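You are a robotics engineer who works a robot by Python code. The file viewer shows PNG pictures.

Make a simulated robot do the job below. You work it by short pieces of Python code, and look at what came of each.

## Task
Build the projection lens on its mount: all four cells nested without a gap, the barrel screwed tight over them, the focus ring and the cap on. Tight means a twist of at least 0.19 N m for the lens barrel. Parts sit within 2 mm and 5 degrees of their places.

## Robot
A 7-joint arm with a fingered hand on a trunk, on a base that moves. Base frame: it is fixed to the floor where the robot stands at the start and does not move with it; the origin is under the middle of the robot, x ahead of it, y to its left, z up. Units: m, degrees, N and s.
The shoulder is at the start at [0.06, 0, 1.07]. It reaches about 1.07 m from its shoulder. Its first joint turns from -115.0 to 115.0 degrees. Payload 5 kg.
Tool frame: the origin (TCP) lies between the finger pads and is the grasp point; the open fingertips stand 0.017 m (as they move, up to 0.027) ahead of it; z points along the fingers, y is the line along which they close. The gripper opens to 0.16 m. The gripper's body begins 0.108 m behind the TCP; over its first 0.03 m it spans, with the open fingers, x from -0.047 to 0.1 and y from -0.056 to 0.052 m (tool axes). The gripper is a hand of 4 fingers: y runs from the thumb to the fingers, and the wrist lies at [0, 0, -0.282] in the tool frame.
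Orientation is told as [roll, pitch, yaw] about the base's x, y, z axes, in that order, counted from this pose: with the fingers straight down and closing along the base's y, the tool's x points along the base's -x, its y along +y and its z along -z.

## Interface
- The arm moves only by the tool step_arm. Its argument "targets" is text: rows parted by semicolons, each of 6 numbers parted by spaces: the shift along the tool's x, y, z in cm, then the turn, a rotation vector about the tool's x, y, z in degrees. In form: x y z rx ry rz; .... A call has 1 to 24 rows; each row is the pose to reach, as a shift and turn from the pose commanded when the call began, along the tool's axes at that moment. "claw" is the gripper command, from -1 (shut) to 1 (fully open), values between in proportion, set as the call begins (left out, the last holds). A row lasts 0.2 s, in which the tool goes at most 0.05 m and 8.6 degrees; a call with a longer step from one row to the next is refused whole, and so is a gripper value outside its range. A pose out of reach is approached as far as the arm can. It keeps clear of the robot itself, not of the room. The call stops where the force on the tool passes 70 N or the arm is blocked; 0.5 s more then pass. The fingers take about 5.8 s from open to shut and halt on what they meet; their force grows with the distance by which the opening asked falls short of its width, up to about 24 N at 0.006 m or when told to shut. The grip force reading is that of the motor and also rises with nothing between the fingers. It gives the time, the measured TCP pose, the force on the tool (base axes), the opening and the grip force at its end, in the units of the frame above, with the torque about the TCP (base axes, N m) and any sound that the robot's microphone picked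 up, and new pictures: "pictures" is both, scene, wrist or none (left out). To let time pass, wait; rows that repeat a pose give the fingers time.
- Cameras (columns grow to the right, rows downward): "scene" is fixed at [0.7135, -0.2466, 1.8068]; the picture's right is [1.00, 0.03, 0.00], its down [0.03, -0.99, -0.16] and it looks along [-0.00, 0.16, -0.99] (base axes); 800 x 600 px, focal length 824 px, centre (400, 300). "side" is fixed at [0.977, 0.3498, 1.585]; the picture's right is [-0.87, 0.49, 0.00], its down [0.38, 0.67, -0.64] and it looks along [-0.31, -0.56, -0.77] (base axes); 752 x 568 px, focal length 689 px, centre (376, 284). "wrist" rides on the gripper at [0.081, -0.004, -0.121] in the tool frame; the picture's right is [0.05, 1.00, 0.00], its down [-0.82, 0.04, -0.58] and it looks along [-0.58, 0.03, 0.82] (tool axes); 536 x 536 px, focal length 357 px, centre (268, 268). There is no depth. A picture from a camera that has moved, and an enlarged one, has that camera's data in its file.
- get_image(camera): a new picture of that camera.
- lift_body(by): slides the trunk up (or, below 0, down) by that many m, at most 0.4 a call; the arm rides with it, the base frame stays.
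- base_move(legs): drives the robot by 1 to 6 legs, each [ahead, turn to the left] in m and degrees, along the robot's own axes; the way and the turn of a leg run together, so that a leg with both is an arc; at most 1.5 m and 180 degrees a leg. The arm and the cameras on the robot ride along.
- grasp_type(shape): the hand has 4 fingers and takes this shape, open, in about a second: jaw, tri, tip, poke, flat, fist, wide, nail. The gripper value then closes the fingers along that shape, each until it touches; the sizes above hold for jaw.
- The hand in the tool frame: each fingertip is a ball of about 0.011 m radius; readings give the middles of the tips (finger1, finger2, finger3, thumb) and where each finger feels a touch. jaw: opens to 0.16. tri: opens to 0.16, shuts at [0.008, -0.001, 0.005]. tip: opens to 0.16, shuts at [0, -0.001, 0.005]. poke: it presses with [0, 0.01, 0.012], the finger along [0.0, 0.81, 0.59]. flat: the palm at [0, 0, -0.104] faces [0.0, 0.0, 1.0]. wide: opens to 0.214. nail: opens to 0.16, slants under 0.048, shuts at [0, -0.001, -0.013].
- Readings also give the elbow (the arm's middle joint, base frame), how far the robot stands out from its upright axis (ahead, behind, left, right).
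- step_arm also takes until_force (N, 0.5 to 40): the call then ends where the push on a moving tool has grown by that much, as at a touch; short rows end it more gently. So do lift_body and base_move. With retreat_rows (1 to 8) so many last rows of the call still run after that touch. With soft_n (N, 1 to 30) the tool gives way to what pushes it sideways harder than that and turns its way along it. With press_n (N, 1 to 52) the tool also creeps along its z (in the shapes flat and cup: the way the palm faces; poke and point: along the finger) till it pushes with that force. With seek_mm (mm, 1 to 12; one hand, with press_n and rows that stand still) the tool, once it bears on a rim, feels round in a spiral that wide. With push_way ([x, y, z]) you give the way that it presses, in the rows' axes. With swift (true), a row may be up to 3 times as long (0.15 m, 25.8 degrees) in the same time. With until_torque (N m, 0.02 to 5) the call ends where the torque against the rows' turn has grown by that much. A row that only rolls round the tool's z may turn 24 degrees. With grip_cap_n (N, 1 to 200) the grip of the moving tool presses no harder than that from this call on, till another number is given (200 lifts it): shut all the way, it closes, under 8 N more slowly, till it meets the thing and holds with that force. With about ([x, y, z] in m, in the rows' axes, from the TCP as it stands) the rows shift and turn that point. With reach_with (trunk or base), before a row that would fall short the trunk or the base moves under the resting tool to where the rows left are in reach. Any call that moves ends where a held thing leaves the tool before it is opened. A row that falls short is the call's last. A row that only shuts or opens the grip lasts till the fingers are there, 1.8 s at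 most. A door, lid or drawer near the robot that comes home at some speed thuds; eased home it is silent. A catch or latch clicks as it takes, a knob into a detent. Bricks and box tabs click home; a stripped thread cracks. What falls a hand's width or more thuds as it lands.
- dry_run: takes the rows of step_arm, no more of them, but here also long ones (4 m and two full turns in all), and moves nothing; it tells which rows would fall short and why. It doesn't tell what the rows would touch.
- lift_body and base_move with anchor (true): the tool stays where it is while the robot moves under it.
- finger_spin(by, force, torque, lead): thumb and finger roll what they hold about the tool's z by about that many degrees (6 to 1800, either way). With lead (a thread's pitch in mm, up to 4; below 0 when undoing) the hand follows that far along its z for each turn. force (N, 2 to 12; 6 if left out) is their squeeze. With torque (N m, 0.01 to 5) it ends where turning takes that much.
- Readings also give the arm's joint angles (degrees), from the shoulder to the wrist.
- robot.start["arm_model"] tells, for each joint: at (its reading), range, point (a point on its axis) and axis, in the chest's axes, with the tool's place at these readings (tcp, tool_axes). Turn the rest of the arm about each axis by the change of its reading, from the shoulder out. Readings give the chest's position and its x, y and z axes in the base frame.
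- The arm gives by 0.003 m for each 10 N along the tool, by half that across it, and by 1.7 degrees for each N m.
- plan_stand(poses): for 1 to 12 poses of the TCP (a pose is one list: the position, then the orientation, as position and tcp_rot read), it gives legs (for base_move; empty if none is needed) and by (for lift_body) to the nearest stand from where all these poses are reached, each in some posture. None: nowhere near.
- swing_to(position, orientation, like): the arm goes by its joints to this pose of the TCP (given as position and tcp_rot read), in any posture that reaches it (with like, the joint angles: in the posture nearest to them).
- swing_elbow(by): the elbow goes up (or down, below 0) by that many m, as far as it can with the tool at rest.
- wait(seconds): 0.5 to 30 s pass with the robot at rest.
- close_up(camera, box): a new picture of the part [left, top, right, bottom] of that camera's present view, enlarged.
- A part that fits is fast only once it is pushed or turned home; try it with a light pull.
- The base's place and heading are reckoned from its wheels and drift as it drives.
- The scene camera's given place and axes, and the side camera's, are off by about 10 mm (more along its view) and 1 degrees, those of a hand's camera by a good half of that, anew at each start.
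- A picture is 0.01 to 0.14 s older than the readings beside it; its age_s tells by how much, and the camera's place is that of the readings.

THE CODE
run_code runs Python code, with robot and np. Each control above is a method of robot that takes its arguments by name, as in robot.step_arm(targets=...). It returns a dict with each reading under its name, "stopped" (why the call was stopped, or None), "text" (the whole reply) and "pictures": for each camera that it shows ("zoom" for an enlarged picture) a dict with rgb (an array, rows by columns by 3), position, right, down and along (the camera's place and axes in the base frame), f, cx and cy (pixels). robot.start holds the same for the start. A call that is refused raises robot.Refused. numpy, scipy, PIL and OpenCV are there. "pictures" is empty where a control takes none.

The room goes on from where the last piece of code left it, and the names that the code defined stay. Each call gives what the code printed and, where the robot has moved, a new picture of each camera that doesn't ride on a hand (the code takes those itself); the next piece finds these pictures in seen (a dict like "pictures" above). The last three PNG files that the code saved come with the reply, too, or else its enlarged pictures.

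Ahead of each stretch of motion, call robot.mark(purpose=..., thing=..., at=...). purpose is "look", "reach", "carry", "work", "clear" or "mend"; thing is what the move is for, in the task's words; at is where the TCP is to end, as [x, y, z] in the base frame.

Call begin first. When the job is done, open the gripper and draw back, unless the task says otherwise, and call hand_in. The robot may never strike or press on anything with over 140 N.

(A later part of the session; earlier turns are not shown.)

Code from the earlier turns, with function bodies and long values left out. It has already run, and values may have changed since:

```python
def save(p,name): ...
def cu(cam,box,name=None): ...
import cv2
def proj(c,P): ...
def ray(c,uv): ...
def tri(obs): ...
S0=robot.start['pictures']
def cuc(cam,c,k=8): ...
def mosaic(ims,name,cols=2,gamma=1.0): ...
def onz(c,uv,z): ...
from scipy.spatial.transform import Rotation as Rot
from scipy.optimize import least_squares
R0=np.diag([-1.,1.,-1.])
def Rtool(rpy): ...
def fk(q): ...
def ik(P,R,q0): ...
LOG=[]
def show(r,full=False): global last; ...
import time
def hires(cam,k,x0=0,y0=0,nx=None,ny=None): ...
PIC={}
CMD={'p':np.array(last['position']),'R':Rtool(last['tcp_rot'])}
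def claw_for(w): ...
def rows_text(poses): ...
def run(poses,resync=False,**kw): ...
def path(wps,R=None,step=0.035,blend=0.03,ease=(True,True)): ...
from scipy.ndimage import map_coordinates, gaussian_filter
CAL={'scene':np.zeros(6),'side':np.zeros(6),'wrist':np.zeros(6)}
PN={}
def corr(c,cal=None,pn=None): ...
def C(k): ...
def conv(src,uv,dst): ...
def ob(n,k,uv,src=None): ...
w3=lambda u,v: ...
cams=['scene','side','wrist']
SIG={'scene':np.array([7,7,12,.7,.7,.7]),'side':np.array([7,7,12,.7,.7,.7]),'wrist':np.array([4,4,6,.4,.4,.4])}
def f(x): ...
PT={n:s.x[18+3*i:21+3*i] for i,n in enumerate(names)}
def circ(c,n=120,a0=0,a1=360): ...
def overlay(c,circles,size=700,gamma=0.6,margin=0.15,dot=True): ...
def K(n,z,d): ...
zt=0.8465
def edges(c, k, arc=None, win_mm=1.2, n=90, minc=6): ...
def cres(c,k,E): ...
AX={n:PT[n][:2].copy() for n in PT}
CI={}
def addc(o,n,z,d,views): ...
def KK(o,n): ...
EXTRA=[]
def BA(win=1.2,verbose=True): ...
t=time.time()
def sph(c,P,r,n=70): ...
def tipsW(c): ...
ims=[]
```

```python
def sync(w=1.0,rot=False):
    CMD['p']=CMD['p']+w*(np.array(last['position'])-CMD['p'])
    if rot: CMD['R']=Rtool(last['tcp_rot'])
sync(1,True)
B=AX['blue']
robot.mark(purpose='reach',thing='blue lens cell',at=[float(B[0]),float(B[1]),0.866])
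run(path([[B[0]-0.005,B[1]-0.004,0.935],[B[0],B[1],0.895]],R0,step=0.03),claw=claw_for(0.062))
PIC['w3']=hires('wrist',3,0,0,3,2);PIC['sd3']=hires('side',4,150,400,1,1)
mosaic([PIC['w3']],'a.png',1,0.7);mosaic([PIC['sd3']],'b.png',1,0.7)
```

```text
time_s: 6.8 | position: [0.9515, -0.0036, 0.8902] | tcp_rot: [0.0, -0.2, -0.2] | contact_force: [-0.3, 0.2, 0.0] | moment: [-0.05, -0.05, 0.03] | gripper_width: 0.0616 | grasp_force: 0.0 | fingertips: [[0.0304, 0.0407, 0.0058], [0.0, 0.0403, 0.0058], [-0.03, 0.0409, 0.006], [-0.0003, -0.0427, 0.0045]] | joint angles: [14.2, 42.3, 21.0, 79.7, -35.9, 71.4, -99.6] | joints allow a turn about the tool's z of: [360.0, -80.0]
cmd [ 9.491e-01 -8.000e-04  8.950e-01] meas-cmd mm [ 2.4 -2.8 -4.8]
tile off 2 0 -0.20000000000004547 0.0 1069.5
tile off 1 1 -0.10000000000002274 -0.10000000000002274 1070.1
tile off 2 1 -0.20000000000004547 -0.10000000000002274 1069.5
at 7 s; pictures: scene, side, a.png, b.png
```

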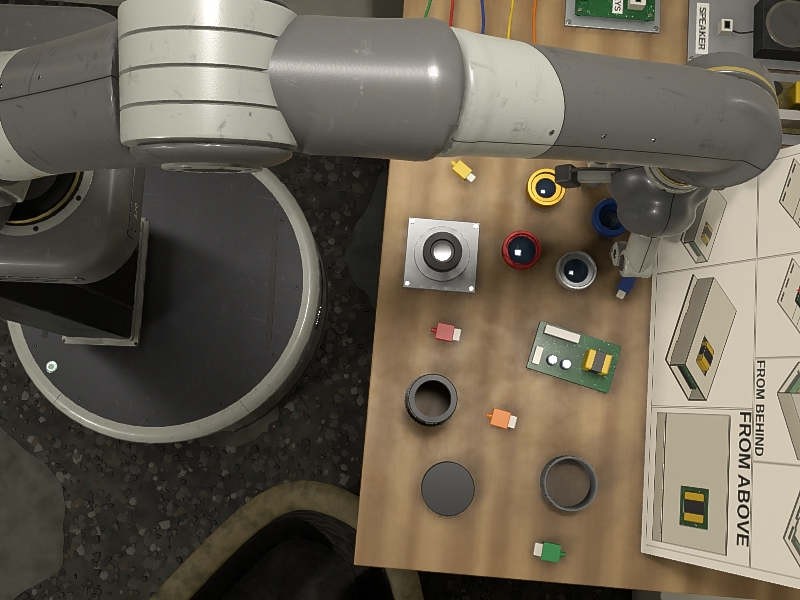

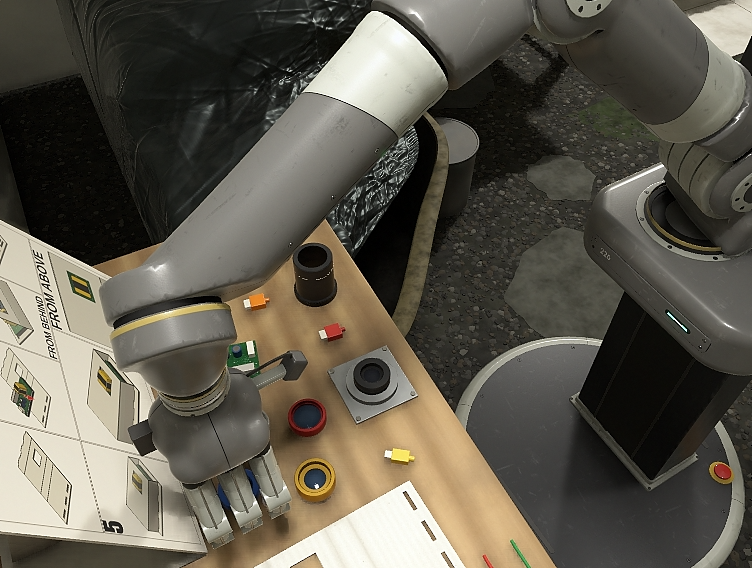

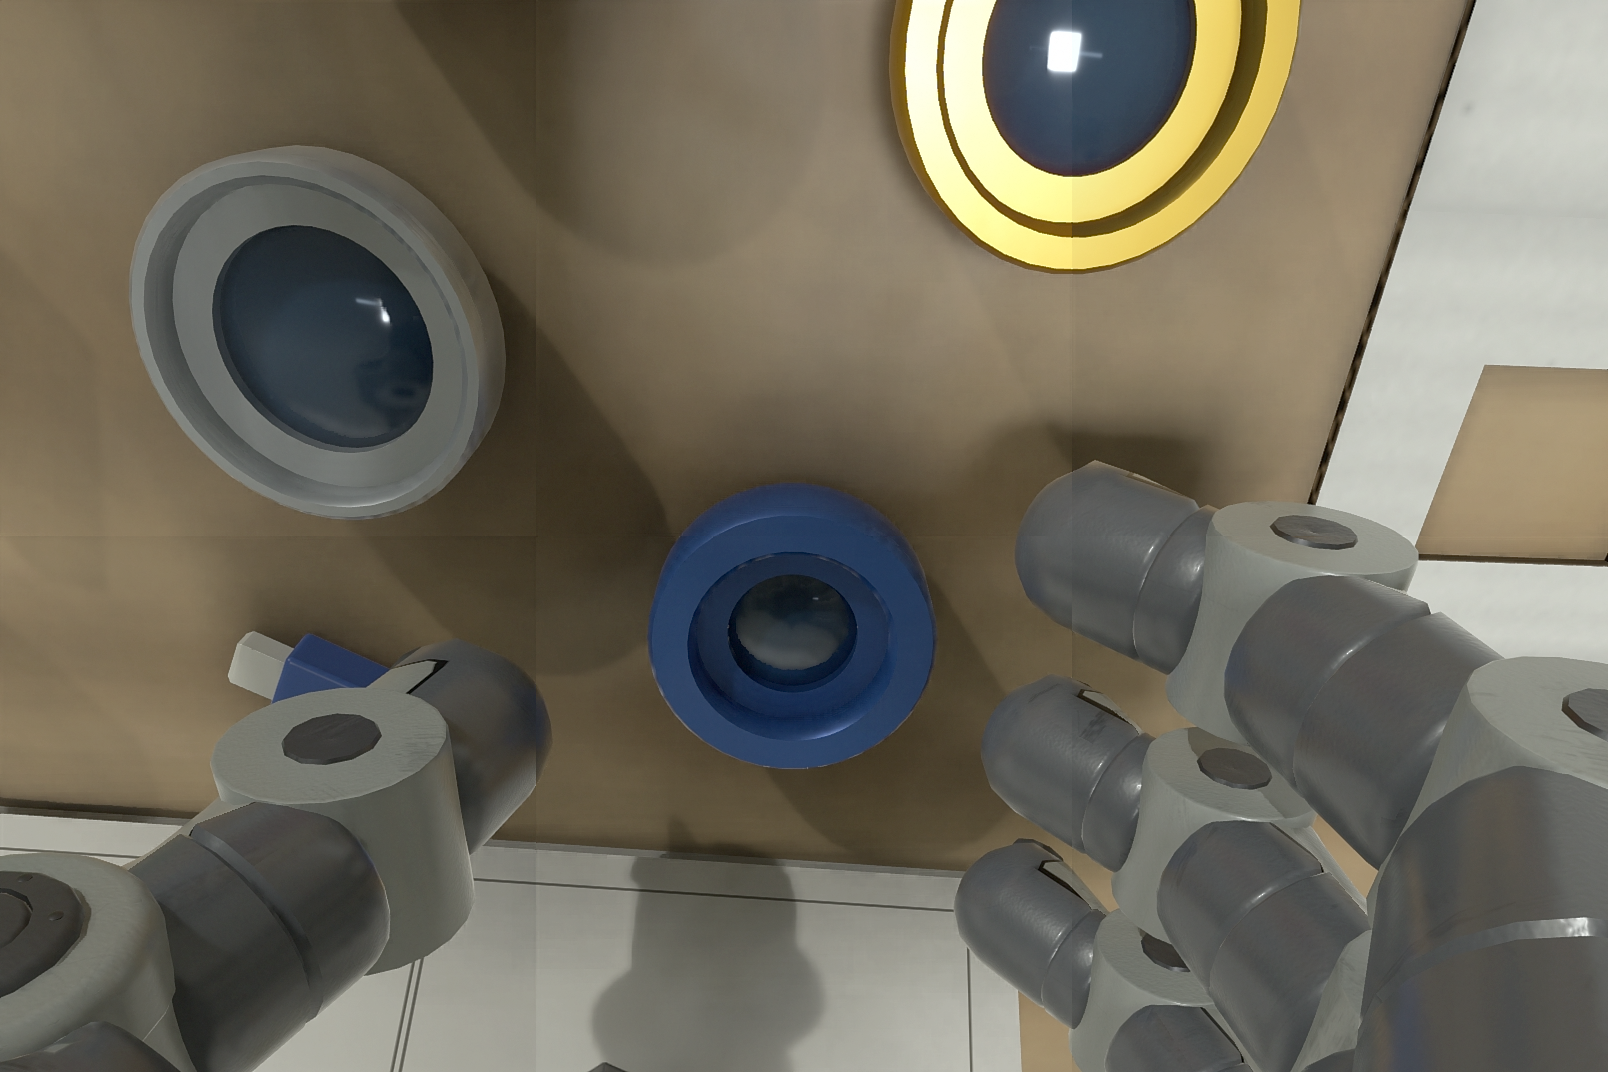

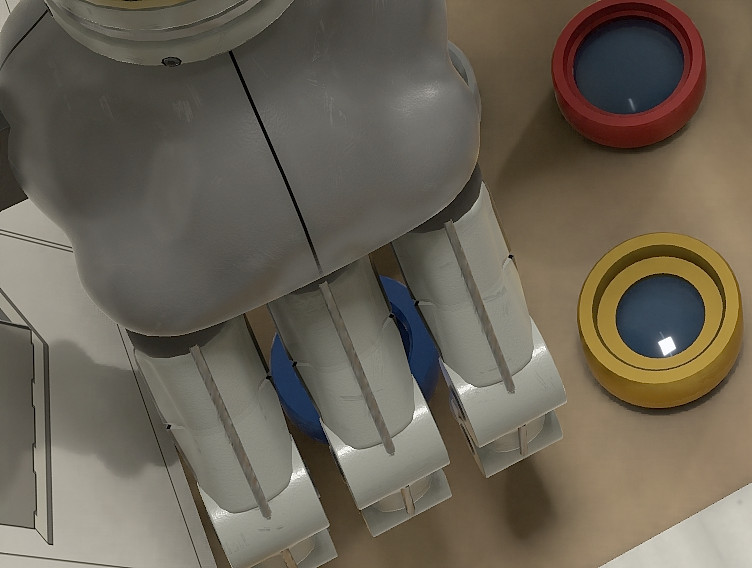

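```python
c=PIC['w3'];Rt=Rtool(c['rot']);print(Rt.T@(c['position']-c['tcp']))
r=last;p,R,_=fk(r['joint angles']);A=np.array(r['chest axes']);print((A@p+r['chest position']).round(4),r['chest position'],r['chest axes'],r['robot x, y, heading'])
for r in LOG:
    p,R,_=fk(r['joint angles'])
    for A in (np.array(r['chest axes']).T,): print(r['position'],(A@p+r['chest position']).round(4),r['tcp_rot'],Rot.from_matrix(A@R@R0.T).as_euler('xyz',degrees=True).round(2))
for n in ('blue','white','yellow'): CI[(n,'lens')]['v']['w3']=None
CI[('yellow','rec')]['v']['w3']=None
BA(1.5,False);BA(0.7,'short');print({n:(AX[n]*1000).round(1) for n in ('blue','mount','yellow')},KK('blue','rec'),KK('cap','bot'))
c=C('w3')
mosaic([overlay(c,[sph(c,tipsW(c)[i],0.011) for i in range(4)]+[KK('blue','lens'),KK('blue','rec')],1100,0.6,0.1)],'a.png',1)
```

```text
[ 0.08105569 -0.00478446 -0.12278369]
[ 0.9517 -0.012   0.8931] [0.2494, -0.0006, 1.0711] [[1.0, 0.0057, -0.0001], [-0.0057, 1.0, -0.0001], [0.0001, 0.0001, 1.0]] [0.2472, -0.002, 0.3]
[0.6514, -0.3683, 1.0691] [ 0.6513 -0.3686  1.0702] [0.0, 0.0, 0.3] [0.06 0.03 0.28]
[0.7981, -0.1288, 1.0231] [ 0.7982 -0.1301  1.0242] [-0.1, 0.1, 0.3] [-0.15  0.07  0.33]
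[0.9515, -0.0036, 0.8902] [ 0.9518 -0.004   0.8929] [0.0, -0.2, -0.2] [-0.06 -0.23 -0.2 ]
scene [-1.53  6.79 17.04 -0.24 -0.04 -0.76] +- [3.22 3.12 3.58 0.08 0.07 0.09]
side [ 0.55 -3.67 10.76  0.25  0.27  0.25] +- [3.26 3.38 3.39 0.07 0.1  0.08]
wrist [ 3.3   2.4  -1.48  0.09  0.29  0.34] +- [2.97 3.02 3.55 0.08 0.08 0.1 ]
w1 [ 0.05  0.27  0.13  0.03  0.01 -0.03]
w2 [-0.27 -0.58  0.06 -0.02 -0.01  0.04]
w3 [ 0.24  0.35 -0.16  0.01  0.   -0.02]
{'blue': array([947.5,  -1.5]), 'mount': array([753. , -52.2]), 'yellow': array([870.5,  29.6])} [ 0.94752235 -0.00149408  0.86686001  0.01615683] [ 0.7688981  -0.31587242  0.85021784  0.02941816]
at 7 s; pictures: a.png
```

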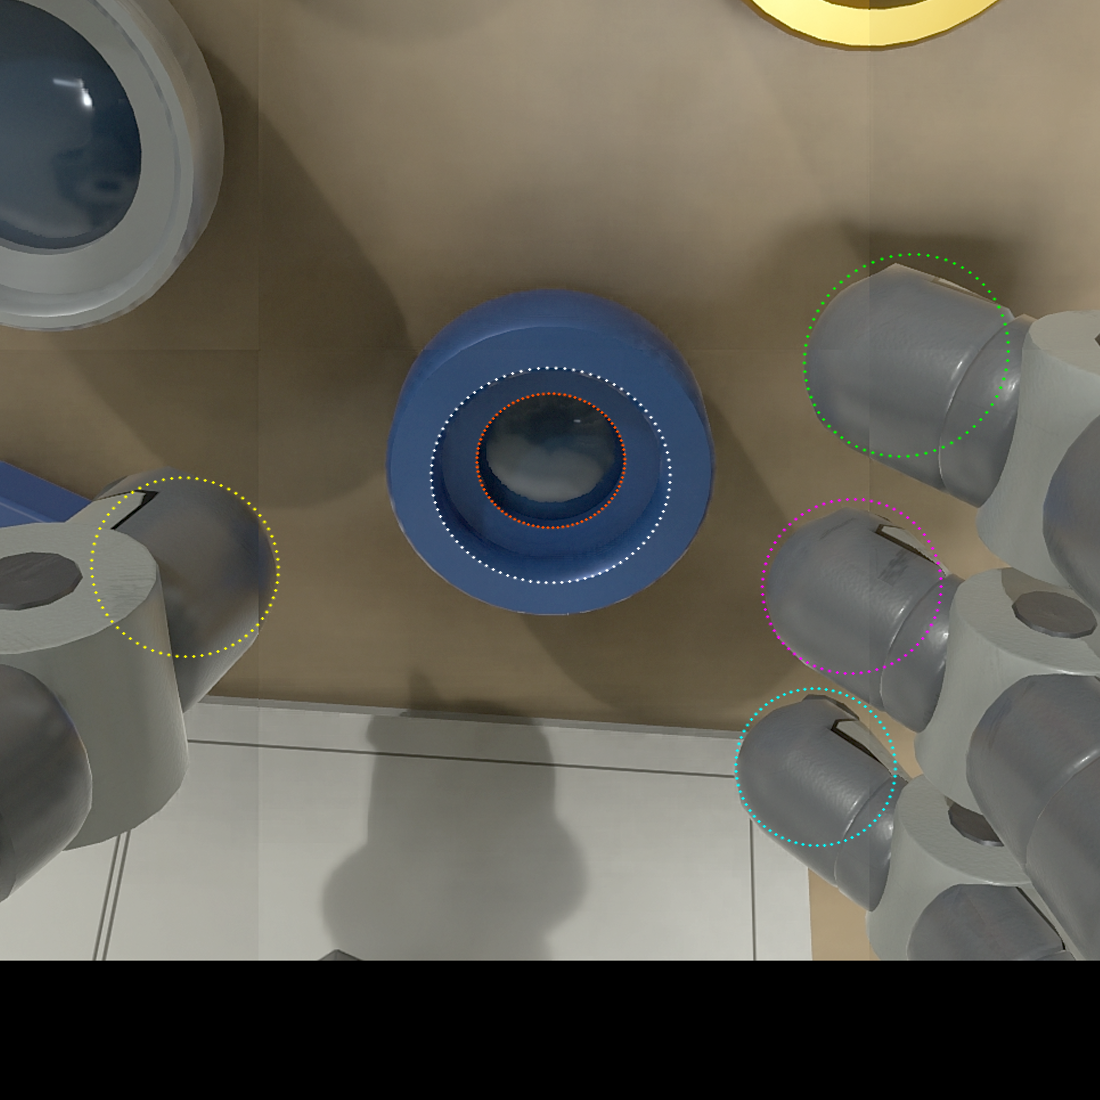

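```python
HE_T=np.array([0.0808,-0.0044,-0.1212])
_R=[]
for c,rot in [(S0['wrist'],robot.start['tcp_rot'])]+[(PIC[k],PIC[k]['rot']) for k in ('w1','w2','w3')]:
    _R.append(Rtool(rot).T@np.c_[c['right'],c['down'],c['along']])
HE_R=Rot.from_matrix(_R).mean().as_matrix()
def pose_from(c):
    R=Rot.from_matrix(np.c_[c['right'],c['down'],c['along']]@HE_R.T).as_matrix();return c['position']-R@HE_T,R
def where(pr=True):
    global WP
    WP=robot.get_image(camera='wrist')['pictures']['wrist'];WP['cam']='wrist'
    p,R=pose_from(WP)
    if pr: print('pose by cam',(p*1000).round(1),Rot.from_matrix(R@R0.T).as_euler('xyz',degrees=True).round(2),'-cmd',((p-CMD['p'])*1000).round(1))
    return p,R
CMD['p']=where()[0]
B=AX['blue']+[0,0.0005]
zs=[0.886,0.880,0.875,0.872,0.8705,0.8695,0.8685,0.8675,0.8665,0.8655,0.8645,0.8635]
run([(np.r_[B,z],R0) for z in zs],until_force=3)
where();save(WP,'a.png')
```

```text
pose by cam [951.2  -3.9 891.7] [-0.01 -0.17 -0.11] -cmd [ 2.1 -3.1 -3.3]
time_s: 9.5 | position: [0.9482, -0.0007, 0.8675] | tcp_rot: [0.1, -0.2, -0.2] | contact_force: [-0.3, 0.1, 0.4] | moment: [0.05, 0.03, 0.0] | gripper_width: 0.0619 | grasp_force: 0.0 | fingertips: [[0.0304, 0.0407, 0.0058], [0.0, 0.0403, 0.0058], [-0.03, 0.0409, 0.006], [-0.0003, -0.0427, 0.0045]] | touch: [[0.0325, 0.0412, 0.0174], -, -, -] | joint angles: [15.0, 43.7, 22.3, 81.5, -36.6, 68.2, -97.1] | joints allow a turn about the tool's z of: [360.0, -80.0] | stopped in row 10: the force on the tool changed by as much as was asked; the commanded pose now lies on the row's line, as far along as the tool got
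STOPPED/resync: stopped in row 10: the force on the tool changed by as much as was asked; the commanded pose now lies on the row's line, as far along as the tool got
cmd [ 9.482e-01 -7.000e-04  8.675e-01] meas-cmd mm [0. 0. 0.]
pose by cam [ 9.476e+02 -9.000e-01  8.686e+02] [ 0.05 -0.17 -0.28] -cmd [-0.6 -0.2  1.1]
at 10 s; pictures: scene, side, a.png
```

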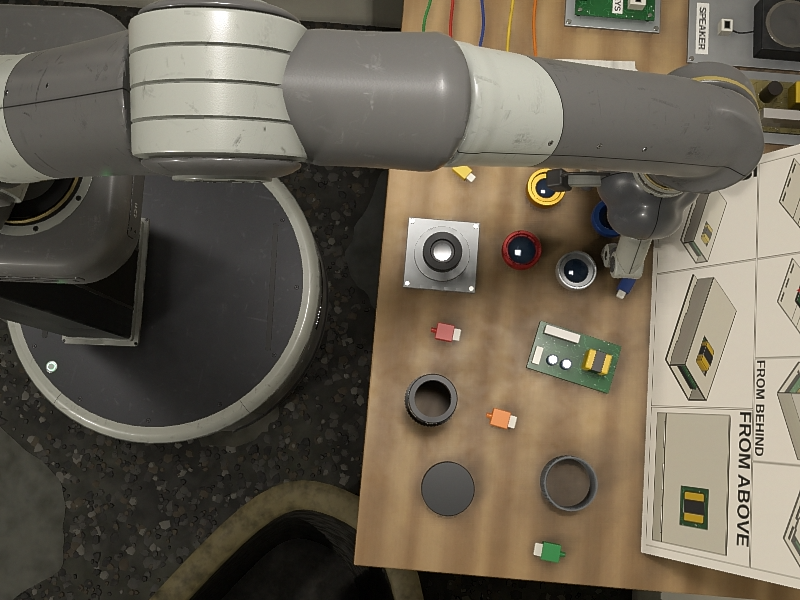

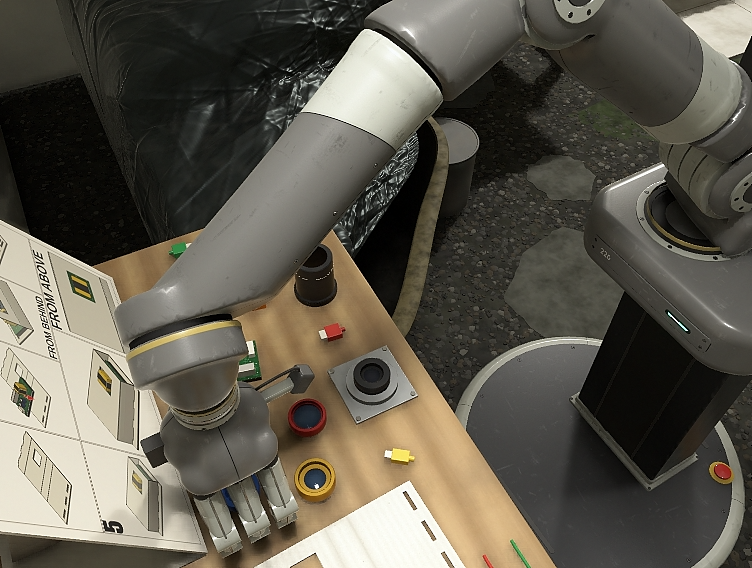

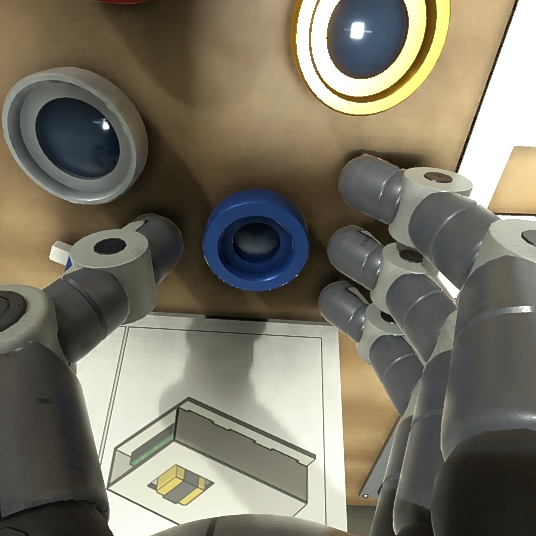

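```python
PIC['w4']=hires('wrist',2,0,0,2,2)
CMD['p']=np.r_[B,0.8682]
P=np.r_[B,0.8690]
run([(P,R0)]*2,claw=-1,grip_cap_n=12)
where();mosaic([cu('wrist',[134,100,402,368]),WP],'a.png',2,0.7)
```

```text
time_s: 13.1 | position: [0.9483, -0.0008, 0.8678] | tcp_rot: [0.0, -0.3, -0.2] | contact_force: [0.2, -0.2, 1.3] | moment: [0.02, 0.0, 0.02] | gripper_width: 0.0255 | grasp_force: 12.2 | fingertips: [[0.029, 0.008, 0.0056], [-0.0006, 0.0308, 0.0055], [-0.03, 0.0037, 0.0047], [0.0, -0.0317, 0.0041]] | touch: [[0.0222, 0.0058, 0.0076], [0.001, 0.0234, 0.0068], [-0.0215, 0.0021, 0.0063], [-0.0005, -0.0225, 0.0032]] | joint angles: [14.9, 43.6, 22.2, 81.5, -36.6, 68.2, -97.0] | joints allow a turn about the tool's z of: [360.0, -80.0]
cmd [ 0.9475 -0.001   0.869 ] meas-cmd mm [ 0.8  0.2 -1.2]
pose by cam [ 9.476e+02 -9.000e-01  8.689e+02] [ 0.01 -0.21 -0.28] -cmd [ 0.   0.1 -0.1]
at 13 s; pictures: scene, side, a.png
```

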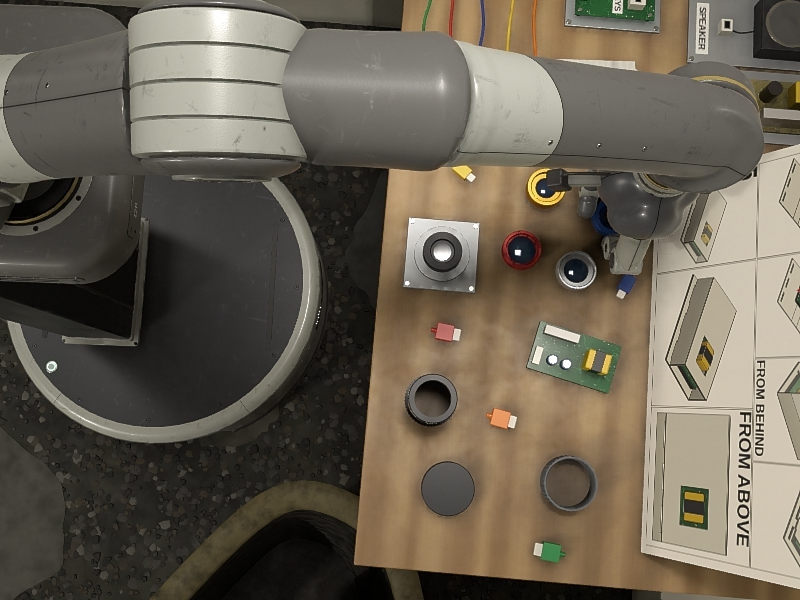

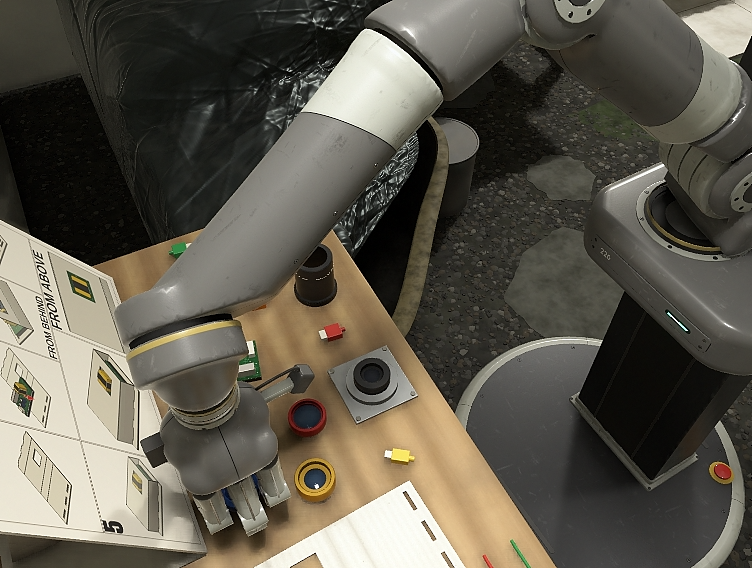

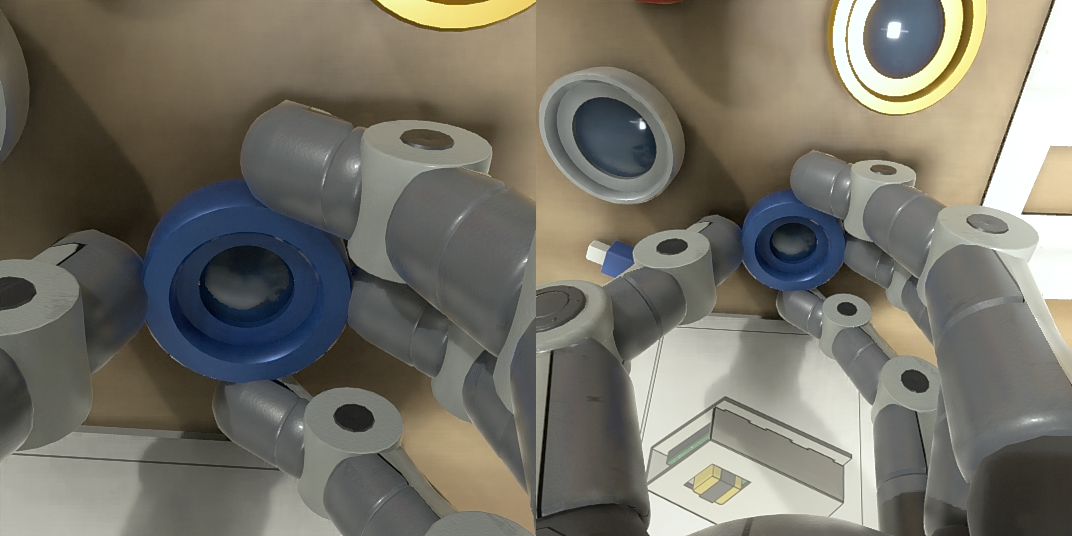

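```python
PIC['w5']=hires('wrist',2,0,0,2,2)
M=AX['mount'];ZM=CI[('mount','rec')]['z'];print(M,ZM)
robot.mark(purpose='carry',thing='blue lens cell',at=[float(M[0]),float(M[1]),0.889])
run(path([[B[0],B[1],0.93],[M[0],M[1],0.935],[M[0],M[1],0.907]],R0,step=0.03))
where()
PIC['w6']=hires('wrist',2,0,0,2,2);PIC['sd6']=hires('side',6,310,335,1,1)
mosaic([PIC['w6']],'a.png',1,0.7);mosaic([PIC['sd6']],'b.png',1,0.7)
```

```text
[ 0.75303854 -0.05215126] 0.8756298516383412
time_s: 15.7 | position: [0.7531, -0.0486, 0.9076] | tcp_rot: [0.0, -0.1, -0.2] | contact_force: [0.2, 0.0, -1.7] | moment: [-0.04, -0.02, -0.03] | gripper_width: 0.0247 | grasp_force: 11.7 | fingertips: [[0.0298, 0.0068, 0.0066], [-0.0007, 0.0309, 0.0064], [-0.0303, 0.0034, 0.0052], [0.0004, -0.0318, 0.003]] | touch: [[0.0222, 0.0058, 0.0065], [0.0006, 0.0225, 0.0066], [-0.0221, 0.0022, 0.0053], [0.0001, -0.0219, 0.0038]] | joint angles: [29.2, 16.0, 25.2, 119.4, -23.6, 54.0, -102.2] | joints allow a turn about the tool's z of: [290.0, -90.0]
cmd [ 0.753  -0.0522  0.907 ] meas-cmd mm [0.1 3.6 0.6]
pose by cam [753.8 -48.3 908.2] [ 0.13 -0.07 -0.31] -cmd [0.7 3.9 1.2]
at 16 s; pictures: scene, side, a.png, b.png
```

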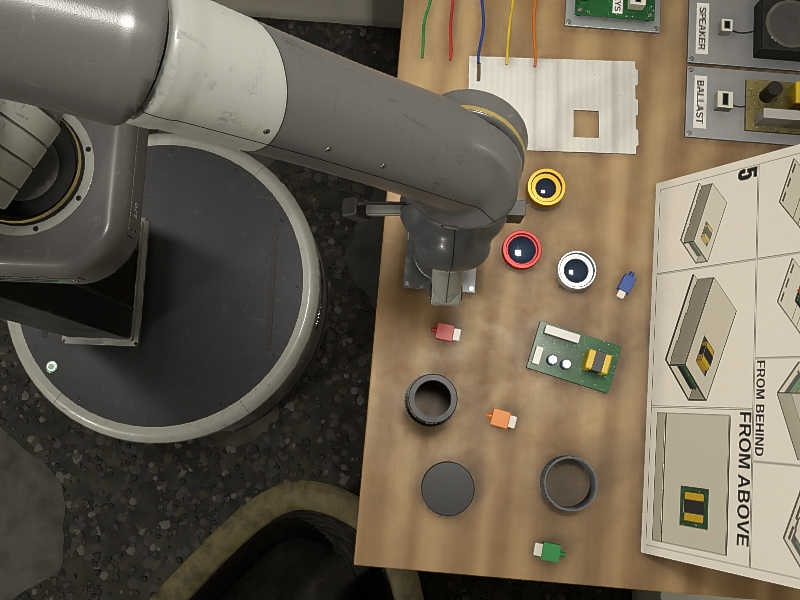

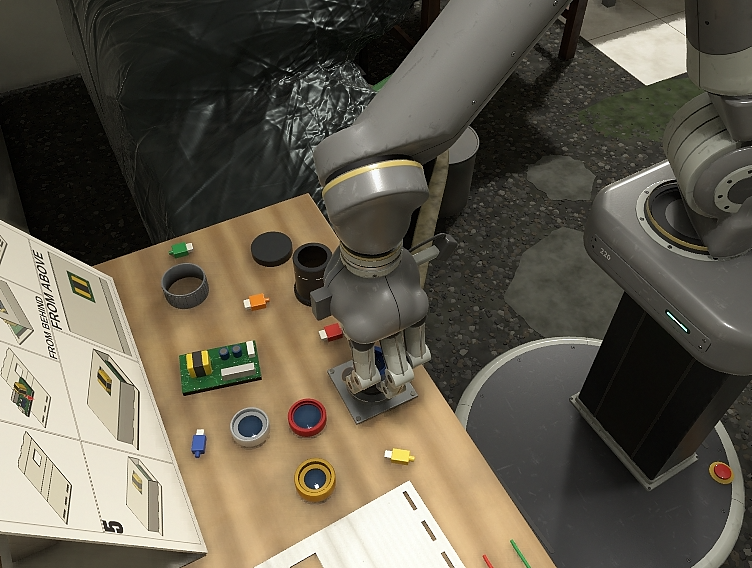

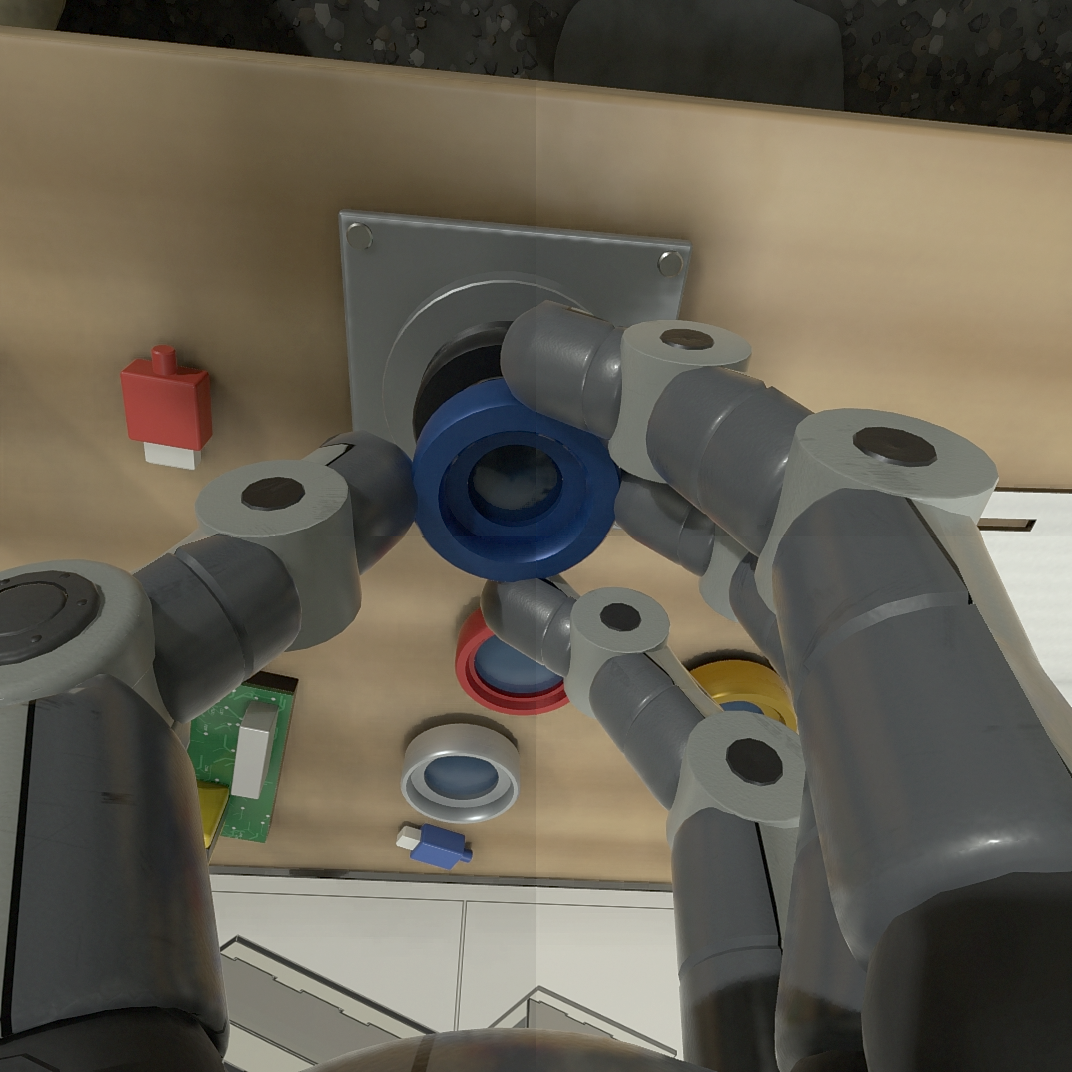

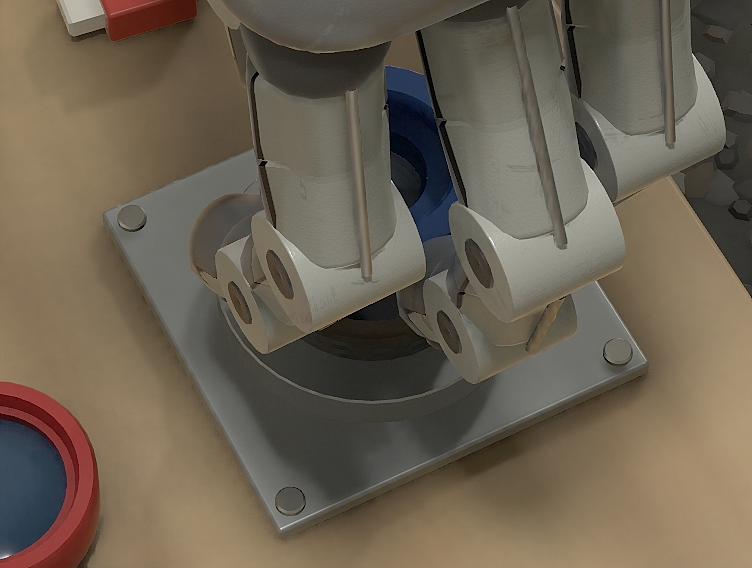

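```python
def rob(e,s=0.8): return np.sign(e)*np.sqrt(np.log1p((e/s)**2))*0.5
def loc(k,feats,wins=(1.5,0.7)):
    pn=PN.get(k,np.zeros(6))
    for win in wins:
        c=corr(PIC[k],None,pn);ED=[(KK(o,n),edges(c,KK(o,n),arc,min(win,CI[(o,n)]['r']*300))) for o,n,arc in feats]
        f=lambda x:np.concatenate([x/np.array([.6,.6,.6,.08,.08,.08])]+[rob(cres(corr(PIC[k],None,x),kk,E)) for kk,E in ED if len(E)])
        pn=least_squares(f,pn).x
    PN[k]=pn;print(k,'pn',pn.round(2),[(len(E),round(float(np.median(np.abs(cres(C(k),kk,E)))),2)) for kk,E in ED if len(E)])
def localcam(c,p,Q):
    o=dict(c);o.update(position=Q.T@(c['position']-p),right=Q.T@c['right'],down=Q.T@c['down'],along=Q.T@c['along']);return o
def fitobj(views,p0,wins=(2,1,0.6),tilt_sig=2.0,t0=(0,0),pr=True):
    # views: [(cam,[(dz,r,arc),...])]; returns position and tilt(deg about x,y)
    x=np.r_[np.array(p0)*1000,t0]
    Qf=lambda x:Rot.from_rotvec([x[3],x[4],0],degrees=True).as_matrix()
    for win in wins:
        ED=[(c,np.array([0,0,dz,r]),edges(localcam(c,x[:3]/1000,Qf(x)),np.array([0,0,dz,r]),arc,win,minc=3)) for c,cs in views for dz,r,arc in cs]
        ED=[e for e in ED if len(e[2])]
        f=lambda x:np.concatenate([x[3:]/tilt_sig,(x[:3]-np.array(p0)*1000)/5]+[rob(cres(localcam(c,x[:3]/1000,Qf(x)),kk,E),0.8*max(1,win)) for c,kk,E in ED])
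        x=least_squares(f,x).x
    if pr: print('obj',x.round(2),[(len(E),round(float(np.median(np.abs(cres(localcam(c,x[:3]/1000,Qf(x)),kk,E)))),2)) for c,kk,E in ED])
    curves=[circ([0,0,dz,r],90)@Qf(x).T+x[:3]/1000 for dz,r,arc in views[0][1]]
    return x,curves
def cellc(n): return [(0,CI[(n,'rec')]['r'],None),(CI[(n,'lens')]['z']-CI[(n,'rec')]['z'],CI[(n,'lens')]['r'],None)]
for k in ('w4','w5'):
    loc(k,[('white','lens',None),('yellow','lens',None),('yellow','rec',None)])
    x,cv=fitobj([(C(k),cellc('blue'))],KK('blue','rec')[:3])
loc('w6',[('white','lens',None),('red','lens',None),('bolt0','top',None),('bolt3','top',None),('mount','disc',(150,260))])
x,cv=fitobj([(C('w6'),cellc('blue'))],pose_from(PIC['w6'])[0]-[0,0,0.002])
print('offset',x[:2]-M*1000)
mosaic([overlay(C('w6'),cv+[KK('bolt0','top'),KK('bolt3','top'),KK('mount','disc'),KK('mount','discb'),np.r_[M,ZM,0.022]],1000,0.5,0.05)],'a.png',1)
```

```text
w4 pn [-0.03  0.39 -0.05  0.01 -0.    0.09] [(88, 0.18), (64, 0.11), (57, 0.13)]
obj [ 9.4759e+02 -1.5200e+00  8.6669e+02  6.0000e-02 -2.4000e-01] [(84, 0.13), (90, 0.03)]
w5 pn [ 0.06  0.18 -0.1   0.01 -0.    0.09] [(88, 0.14), (64, 0.11), (57, 0.13)]
obj [ 9.4774e+02 -1.2600e+00  8.6692e+02 -1.0400e+00 -7.7000e-01] [(85, 0.14), (90, 0.05)]
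w6 pn [-0.22 -0.47 -0.33 -0.01 -0.04  0.09] [(78, 0.15), (58, 0.13), (84, 0.62), (71, 0.59), (27, 0.46)]
obj [753.65 -49.03 905.63  -2.06  -0.98] [(79, 0.14), (86, 0.04)]
offset [0.61250611 3.1240393 ]
at 16 s; pictures: a.png
```

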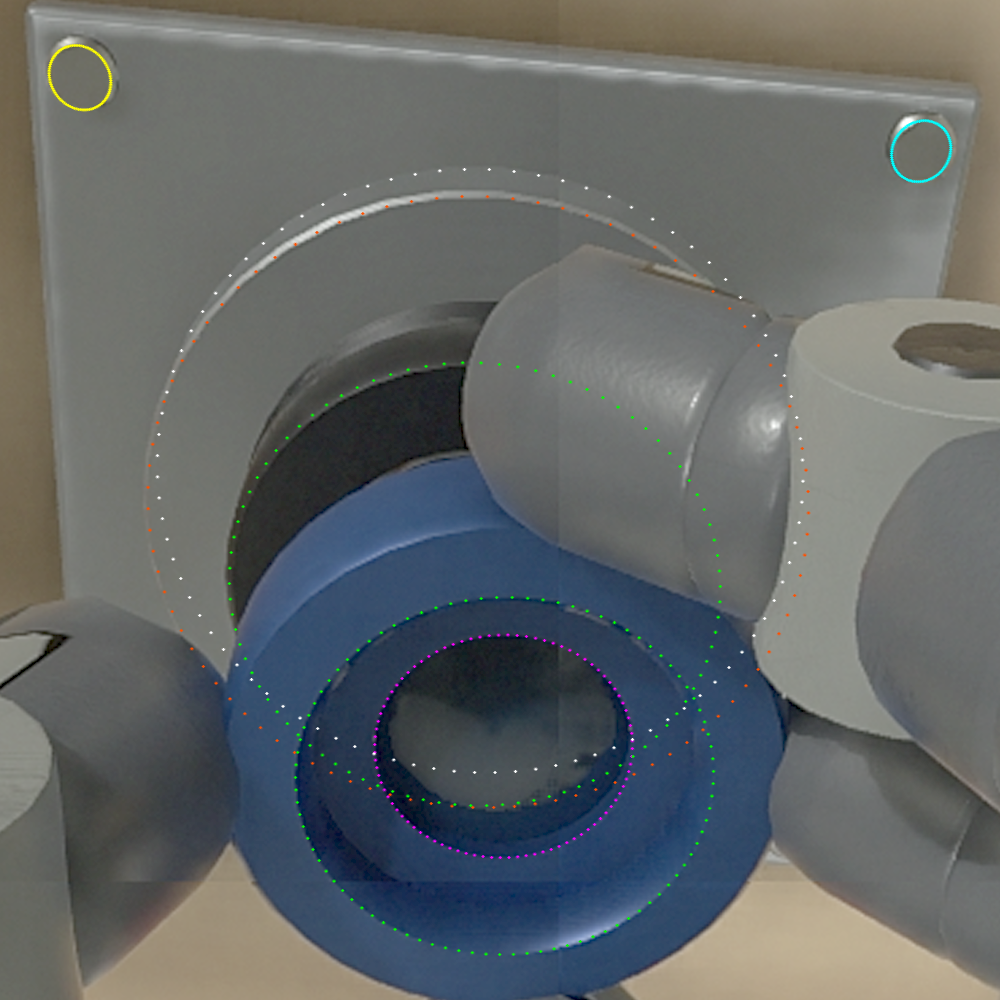

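```python
np.set_printoptions(suppress=True,linewidth=200)
def aim(k,x,XY,level=1.0):
    # returns f(ztop)->(p,R) commanded pose putting object's reference at XY, ztop
    pa,Ra=pose_from(PIC[k]);pa=pa+PN.get(k,np.zeros(6))[:3]/1000
    Qi=Rot.from_rotvec([-x[3]*level,-x[4]*level,0],degrees=True).as_matrix();off=Qi@(pa-x[:3]/1000)+CMD['p']-pa;R=Qi@CMD['R']
    return lambda z:(np.r_[XY,z]+off,R)
g=aim('w6',x,M)
zf=ZM+0.0114
run([g(zf+d/1000) for d in (16,13,10,8,6.5,5,4,3,2,1,0,-1,-2,-3)],until_force=5)
where()
PIC['w7']=hires('wrist',2,0,0,2,2)
MF=[('white','lens',None),('red','lens',None),('bolt0','top',None),('bolt3','top',None),('mount','disc',(150,260))]
loc('w7',MF);x,cv=fitobj([(C('w7'),cellc('blue'))],pose_from(PIC['w7'])[0]-[0,0,0.002]);print('offset',x[:2]-M*1000,'height',x[2]-ZM*1000)
mosaic([overlay(C('w7'),cv+[KK('mount','disc'),np.r_[M,ZM,0.022]],800,0.5,0.05)],'a.png',1)
```

```text
time_s: 18.8 | position: [0.7525, -0.0544, 0.8917] | tcp_rot: [2.3, 0.8, -0.1] | contact_force: [-0.4, 0.4, 2.9] | moment: [0.0, -0.01, -0.01] | gripper_width: 0.0225 | grasp_force: 11.4 | fingertips: [[0.0303, 0.0041, 0.0055], [-0.0002, 0.0308, 0.0066], [-0.0301, 0.0008, 0.0053], [-0.0003, -0.0301, 0.0033]] | touch: [[0.0217, 0.0051, 0.0072], [0.0006, 0.0242, 0.0069], [-0.0216, 0.004, 0.0067], [0.0, -0.0195, 0.0051]] | joint angles: [30.7, 18.5, 25.0, 119.1, -21.7, 52.9, -104.8] | joints allow a turn about the tool's z of: [360.0, -90.0] | stopped in row 13: the force on the tool changed by as much as was asked; the commanded pose now lies on the row's line, as far along as the tool got
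STOPPED/resync: stopped in row 13: the force on the tool changed by as much as was asked; the commanded pose now lies on the row's line, as far along as the tool got
cmd [ 0.7525 -0.0544  0.8917] meas-cmd mm [0. 0. 0.]
pose by cam [752.8 -53.6 892.3] [ 2.3   0.76 -0.19] -cmd [0.3 0.8 0.6]
w7 pn [ 0.04  0.19 -0.56  0.04  0.02  0.02] [(83, 0.21), (70, 0.24), (90, 0.35), (81, 0.87), (19, 0.68)]
obj [753.26 -52.59 887.7    0.01  -0.42] [(83, 0.14), (87, 0.05)]
offset [ 0.22324674 -0.44366417] height 12.067617374258475
at 19 s; pictures: scene, side, a.png
```

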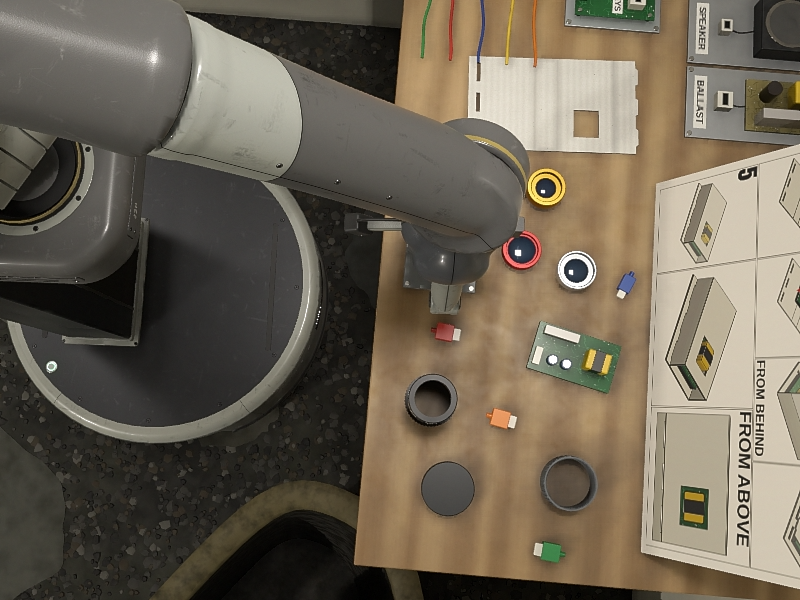

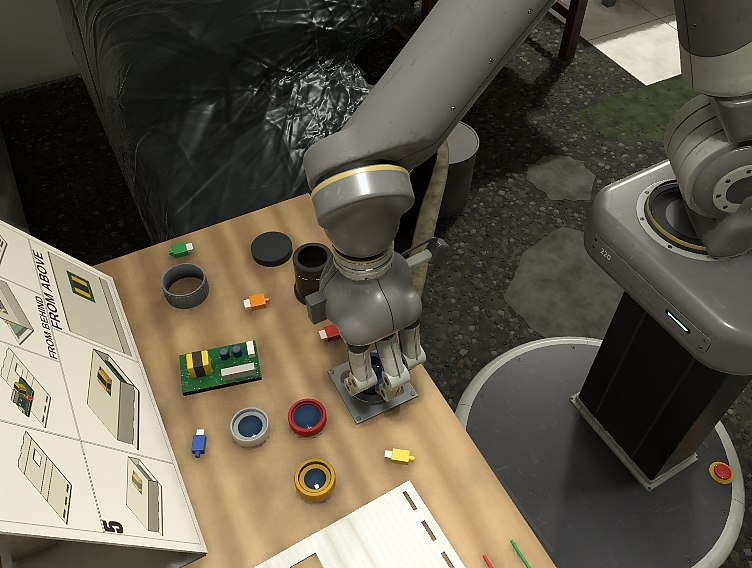

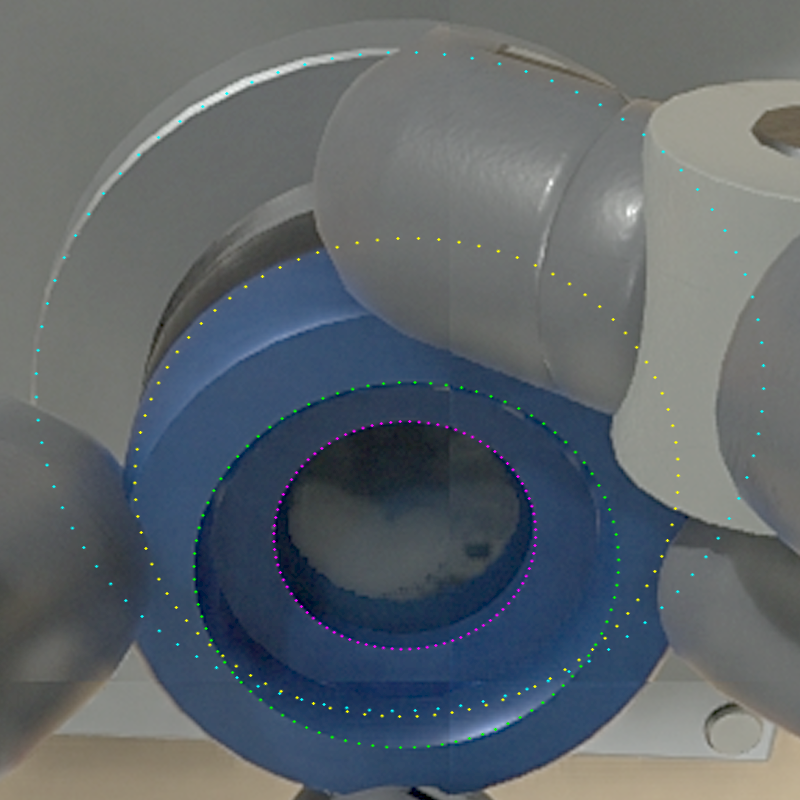

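```python
robot.mark(purpose='clear',thing='blue lens cell',at=[float(M[0]),float(M[1]),0.93])
CMD['p']=where(False)[0]-[0,0,0.001]
run([(CMD['p'],CMD['R'])],claw=claw_for(0.062))
where()
def look_cell(k,n,feats,p0=None,name='a.png',extra=[]):
    PIC[k]=hires('wrist',2,0,0,2,2);PN.pop(k,None);loc(k,feats)
    x,cv=fitobj([(C(k),cellc(n))],pose_from(PIC[k])[0]-[0,0,0.002] if p0 is None else p0)
    print('offset to mount',(x[:2]-M*1000).round(2),'height over mount %.2f'%(x[2]-ZM*1000))
    mosaic([overlay(C(k),cv+extra,700,0.5,0.45 if not extra else 0.1),cv2.resize(PIC[k]['rgb'],(700,700),interpolation=cv2.INTER_AREA)],name,2)
    return x
x=look_cell('w8','blue',MF,np.r_[M,0.8876])
```

```text
time_s: 20.3 | position: [0.7523, -0.0534, 0.8904] | tcp_rot: [2.3, 0.8, 0.0] | contact_force: [0.5, -0.9, -0.3] | mean force: [-0.04, -0.13, 1.21] | moment: [0.0, 0.0, -0.01] | gripper_width: 0.0637 | grasp_force: 0.1 | fingertips: [[0.0297, 0.0435, 0.0055], [0.0, 0.0427, 0.0076], [-0.0304, 0.0419, 0.0061], [0.0013, -0.0453, 0.0044]] | joint angles: [30.7, 18.6, 25.0, 119.1, -21.7, 52.8, -104.7] | joints allow a turn about the tool's z of: [360.0, -90.0]
cmd [ 0.7528 -0.0536  0.8913] meas-cmd mm [-0.5  0.2 -0.9]
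pose by cam [753.2 -53.9 891.6] [ 2.33  0.8  -0.21] -cmd [ 0.4 -0.3  0.2]
w8 pn [-0.36  0.61 -0.86  0.02 -0.01  0.06] [(81, 0.11), (90, 0.19), (87, 0.45), (79, 0.65), (26, 0.52)]
obj [752.69 -51.84 887.71   0.06  -0.28] [(84, 0.14), (90, 0.03)]
offset to mount [-0.35  0.31] height over mount 12.08
at 20 s; pictures: scene, side, a.png
```

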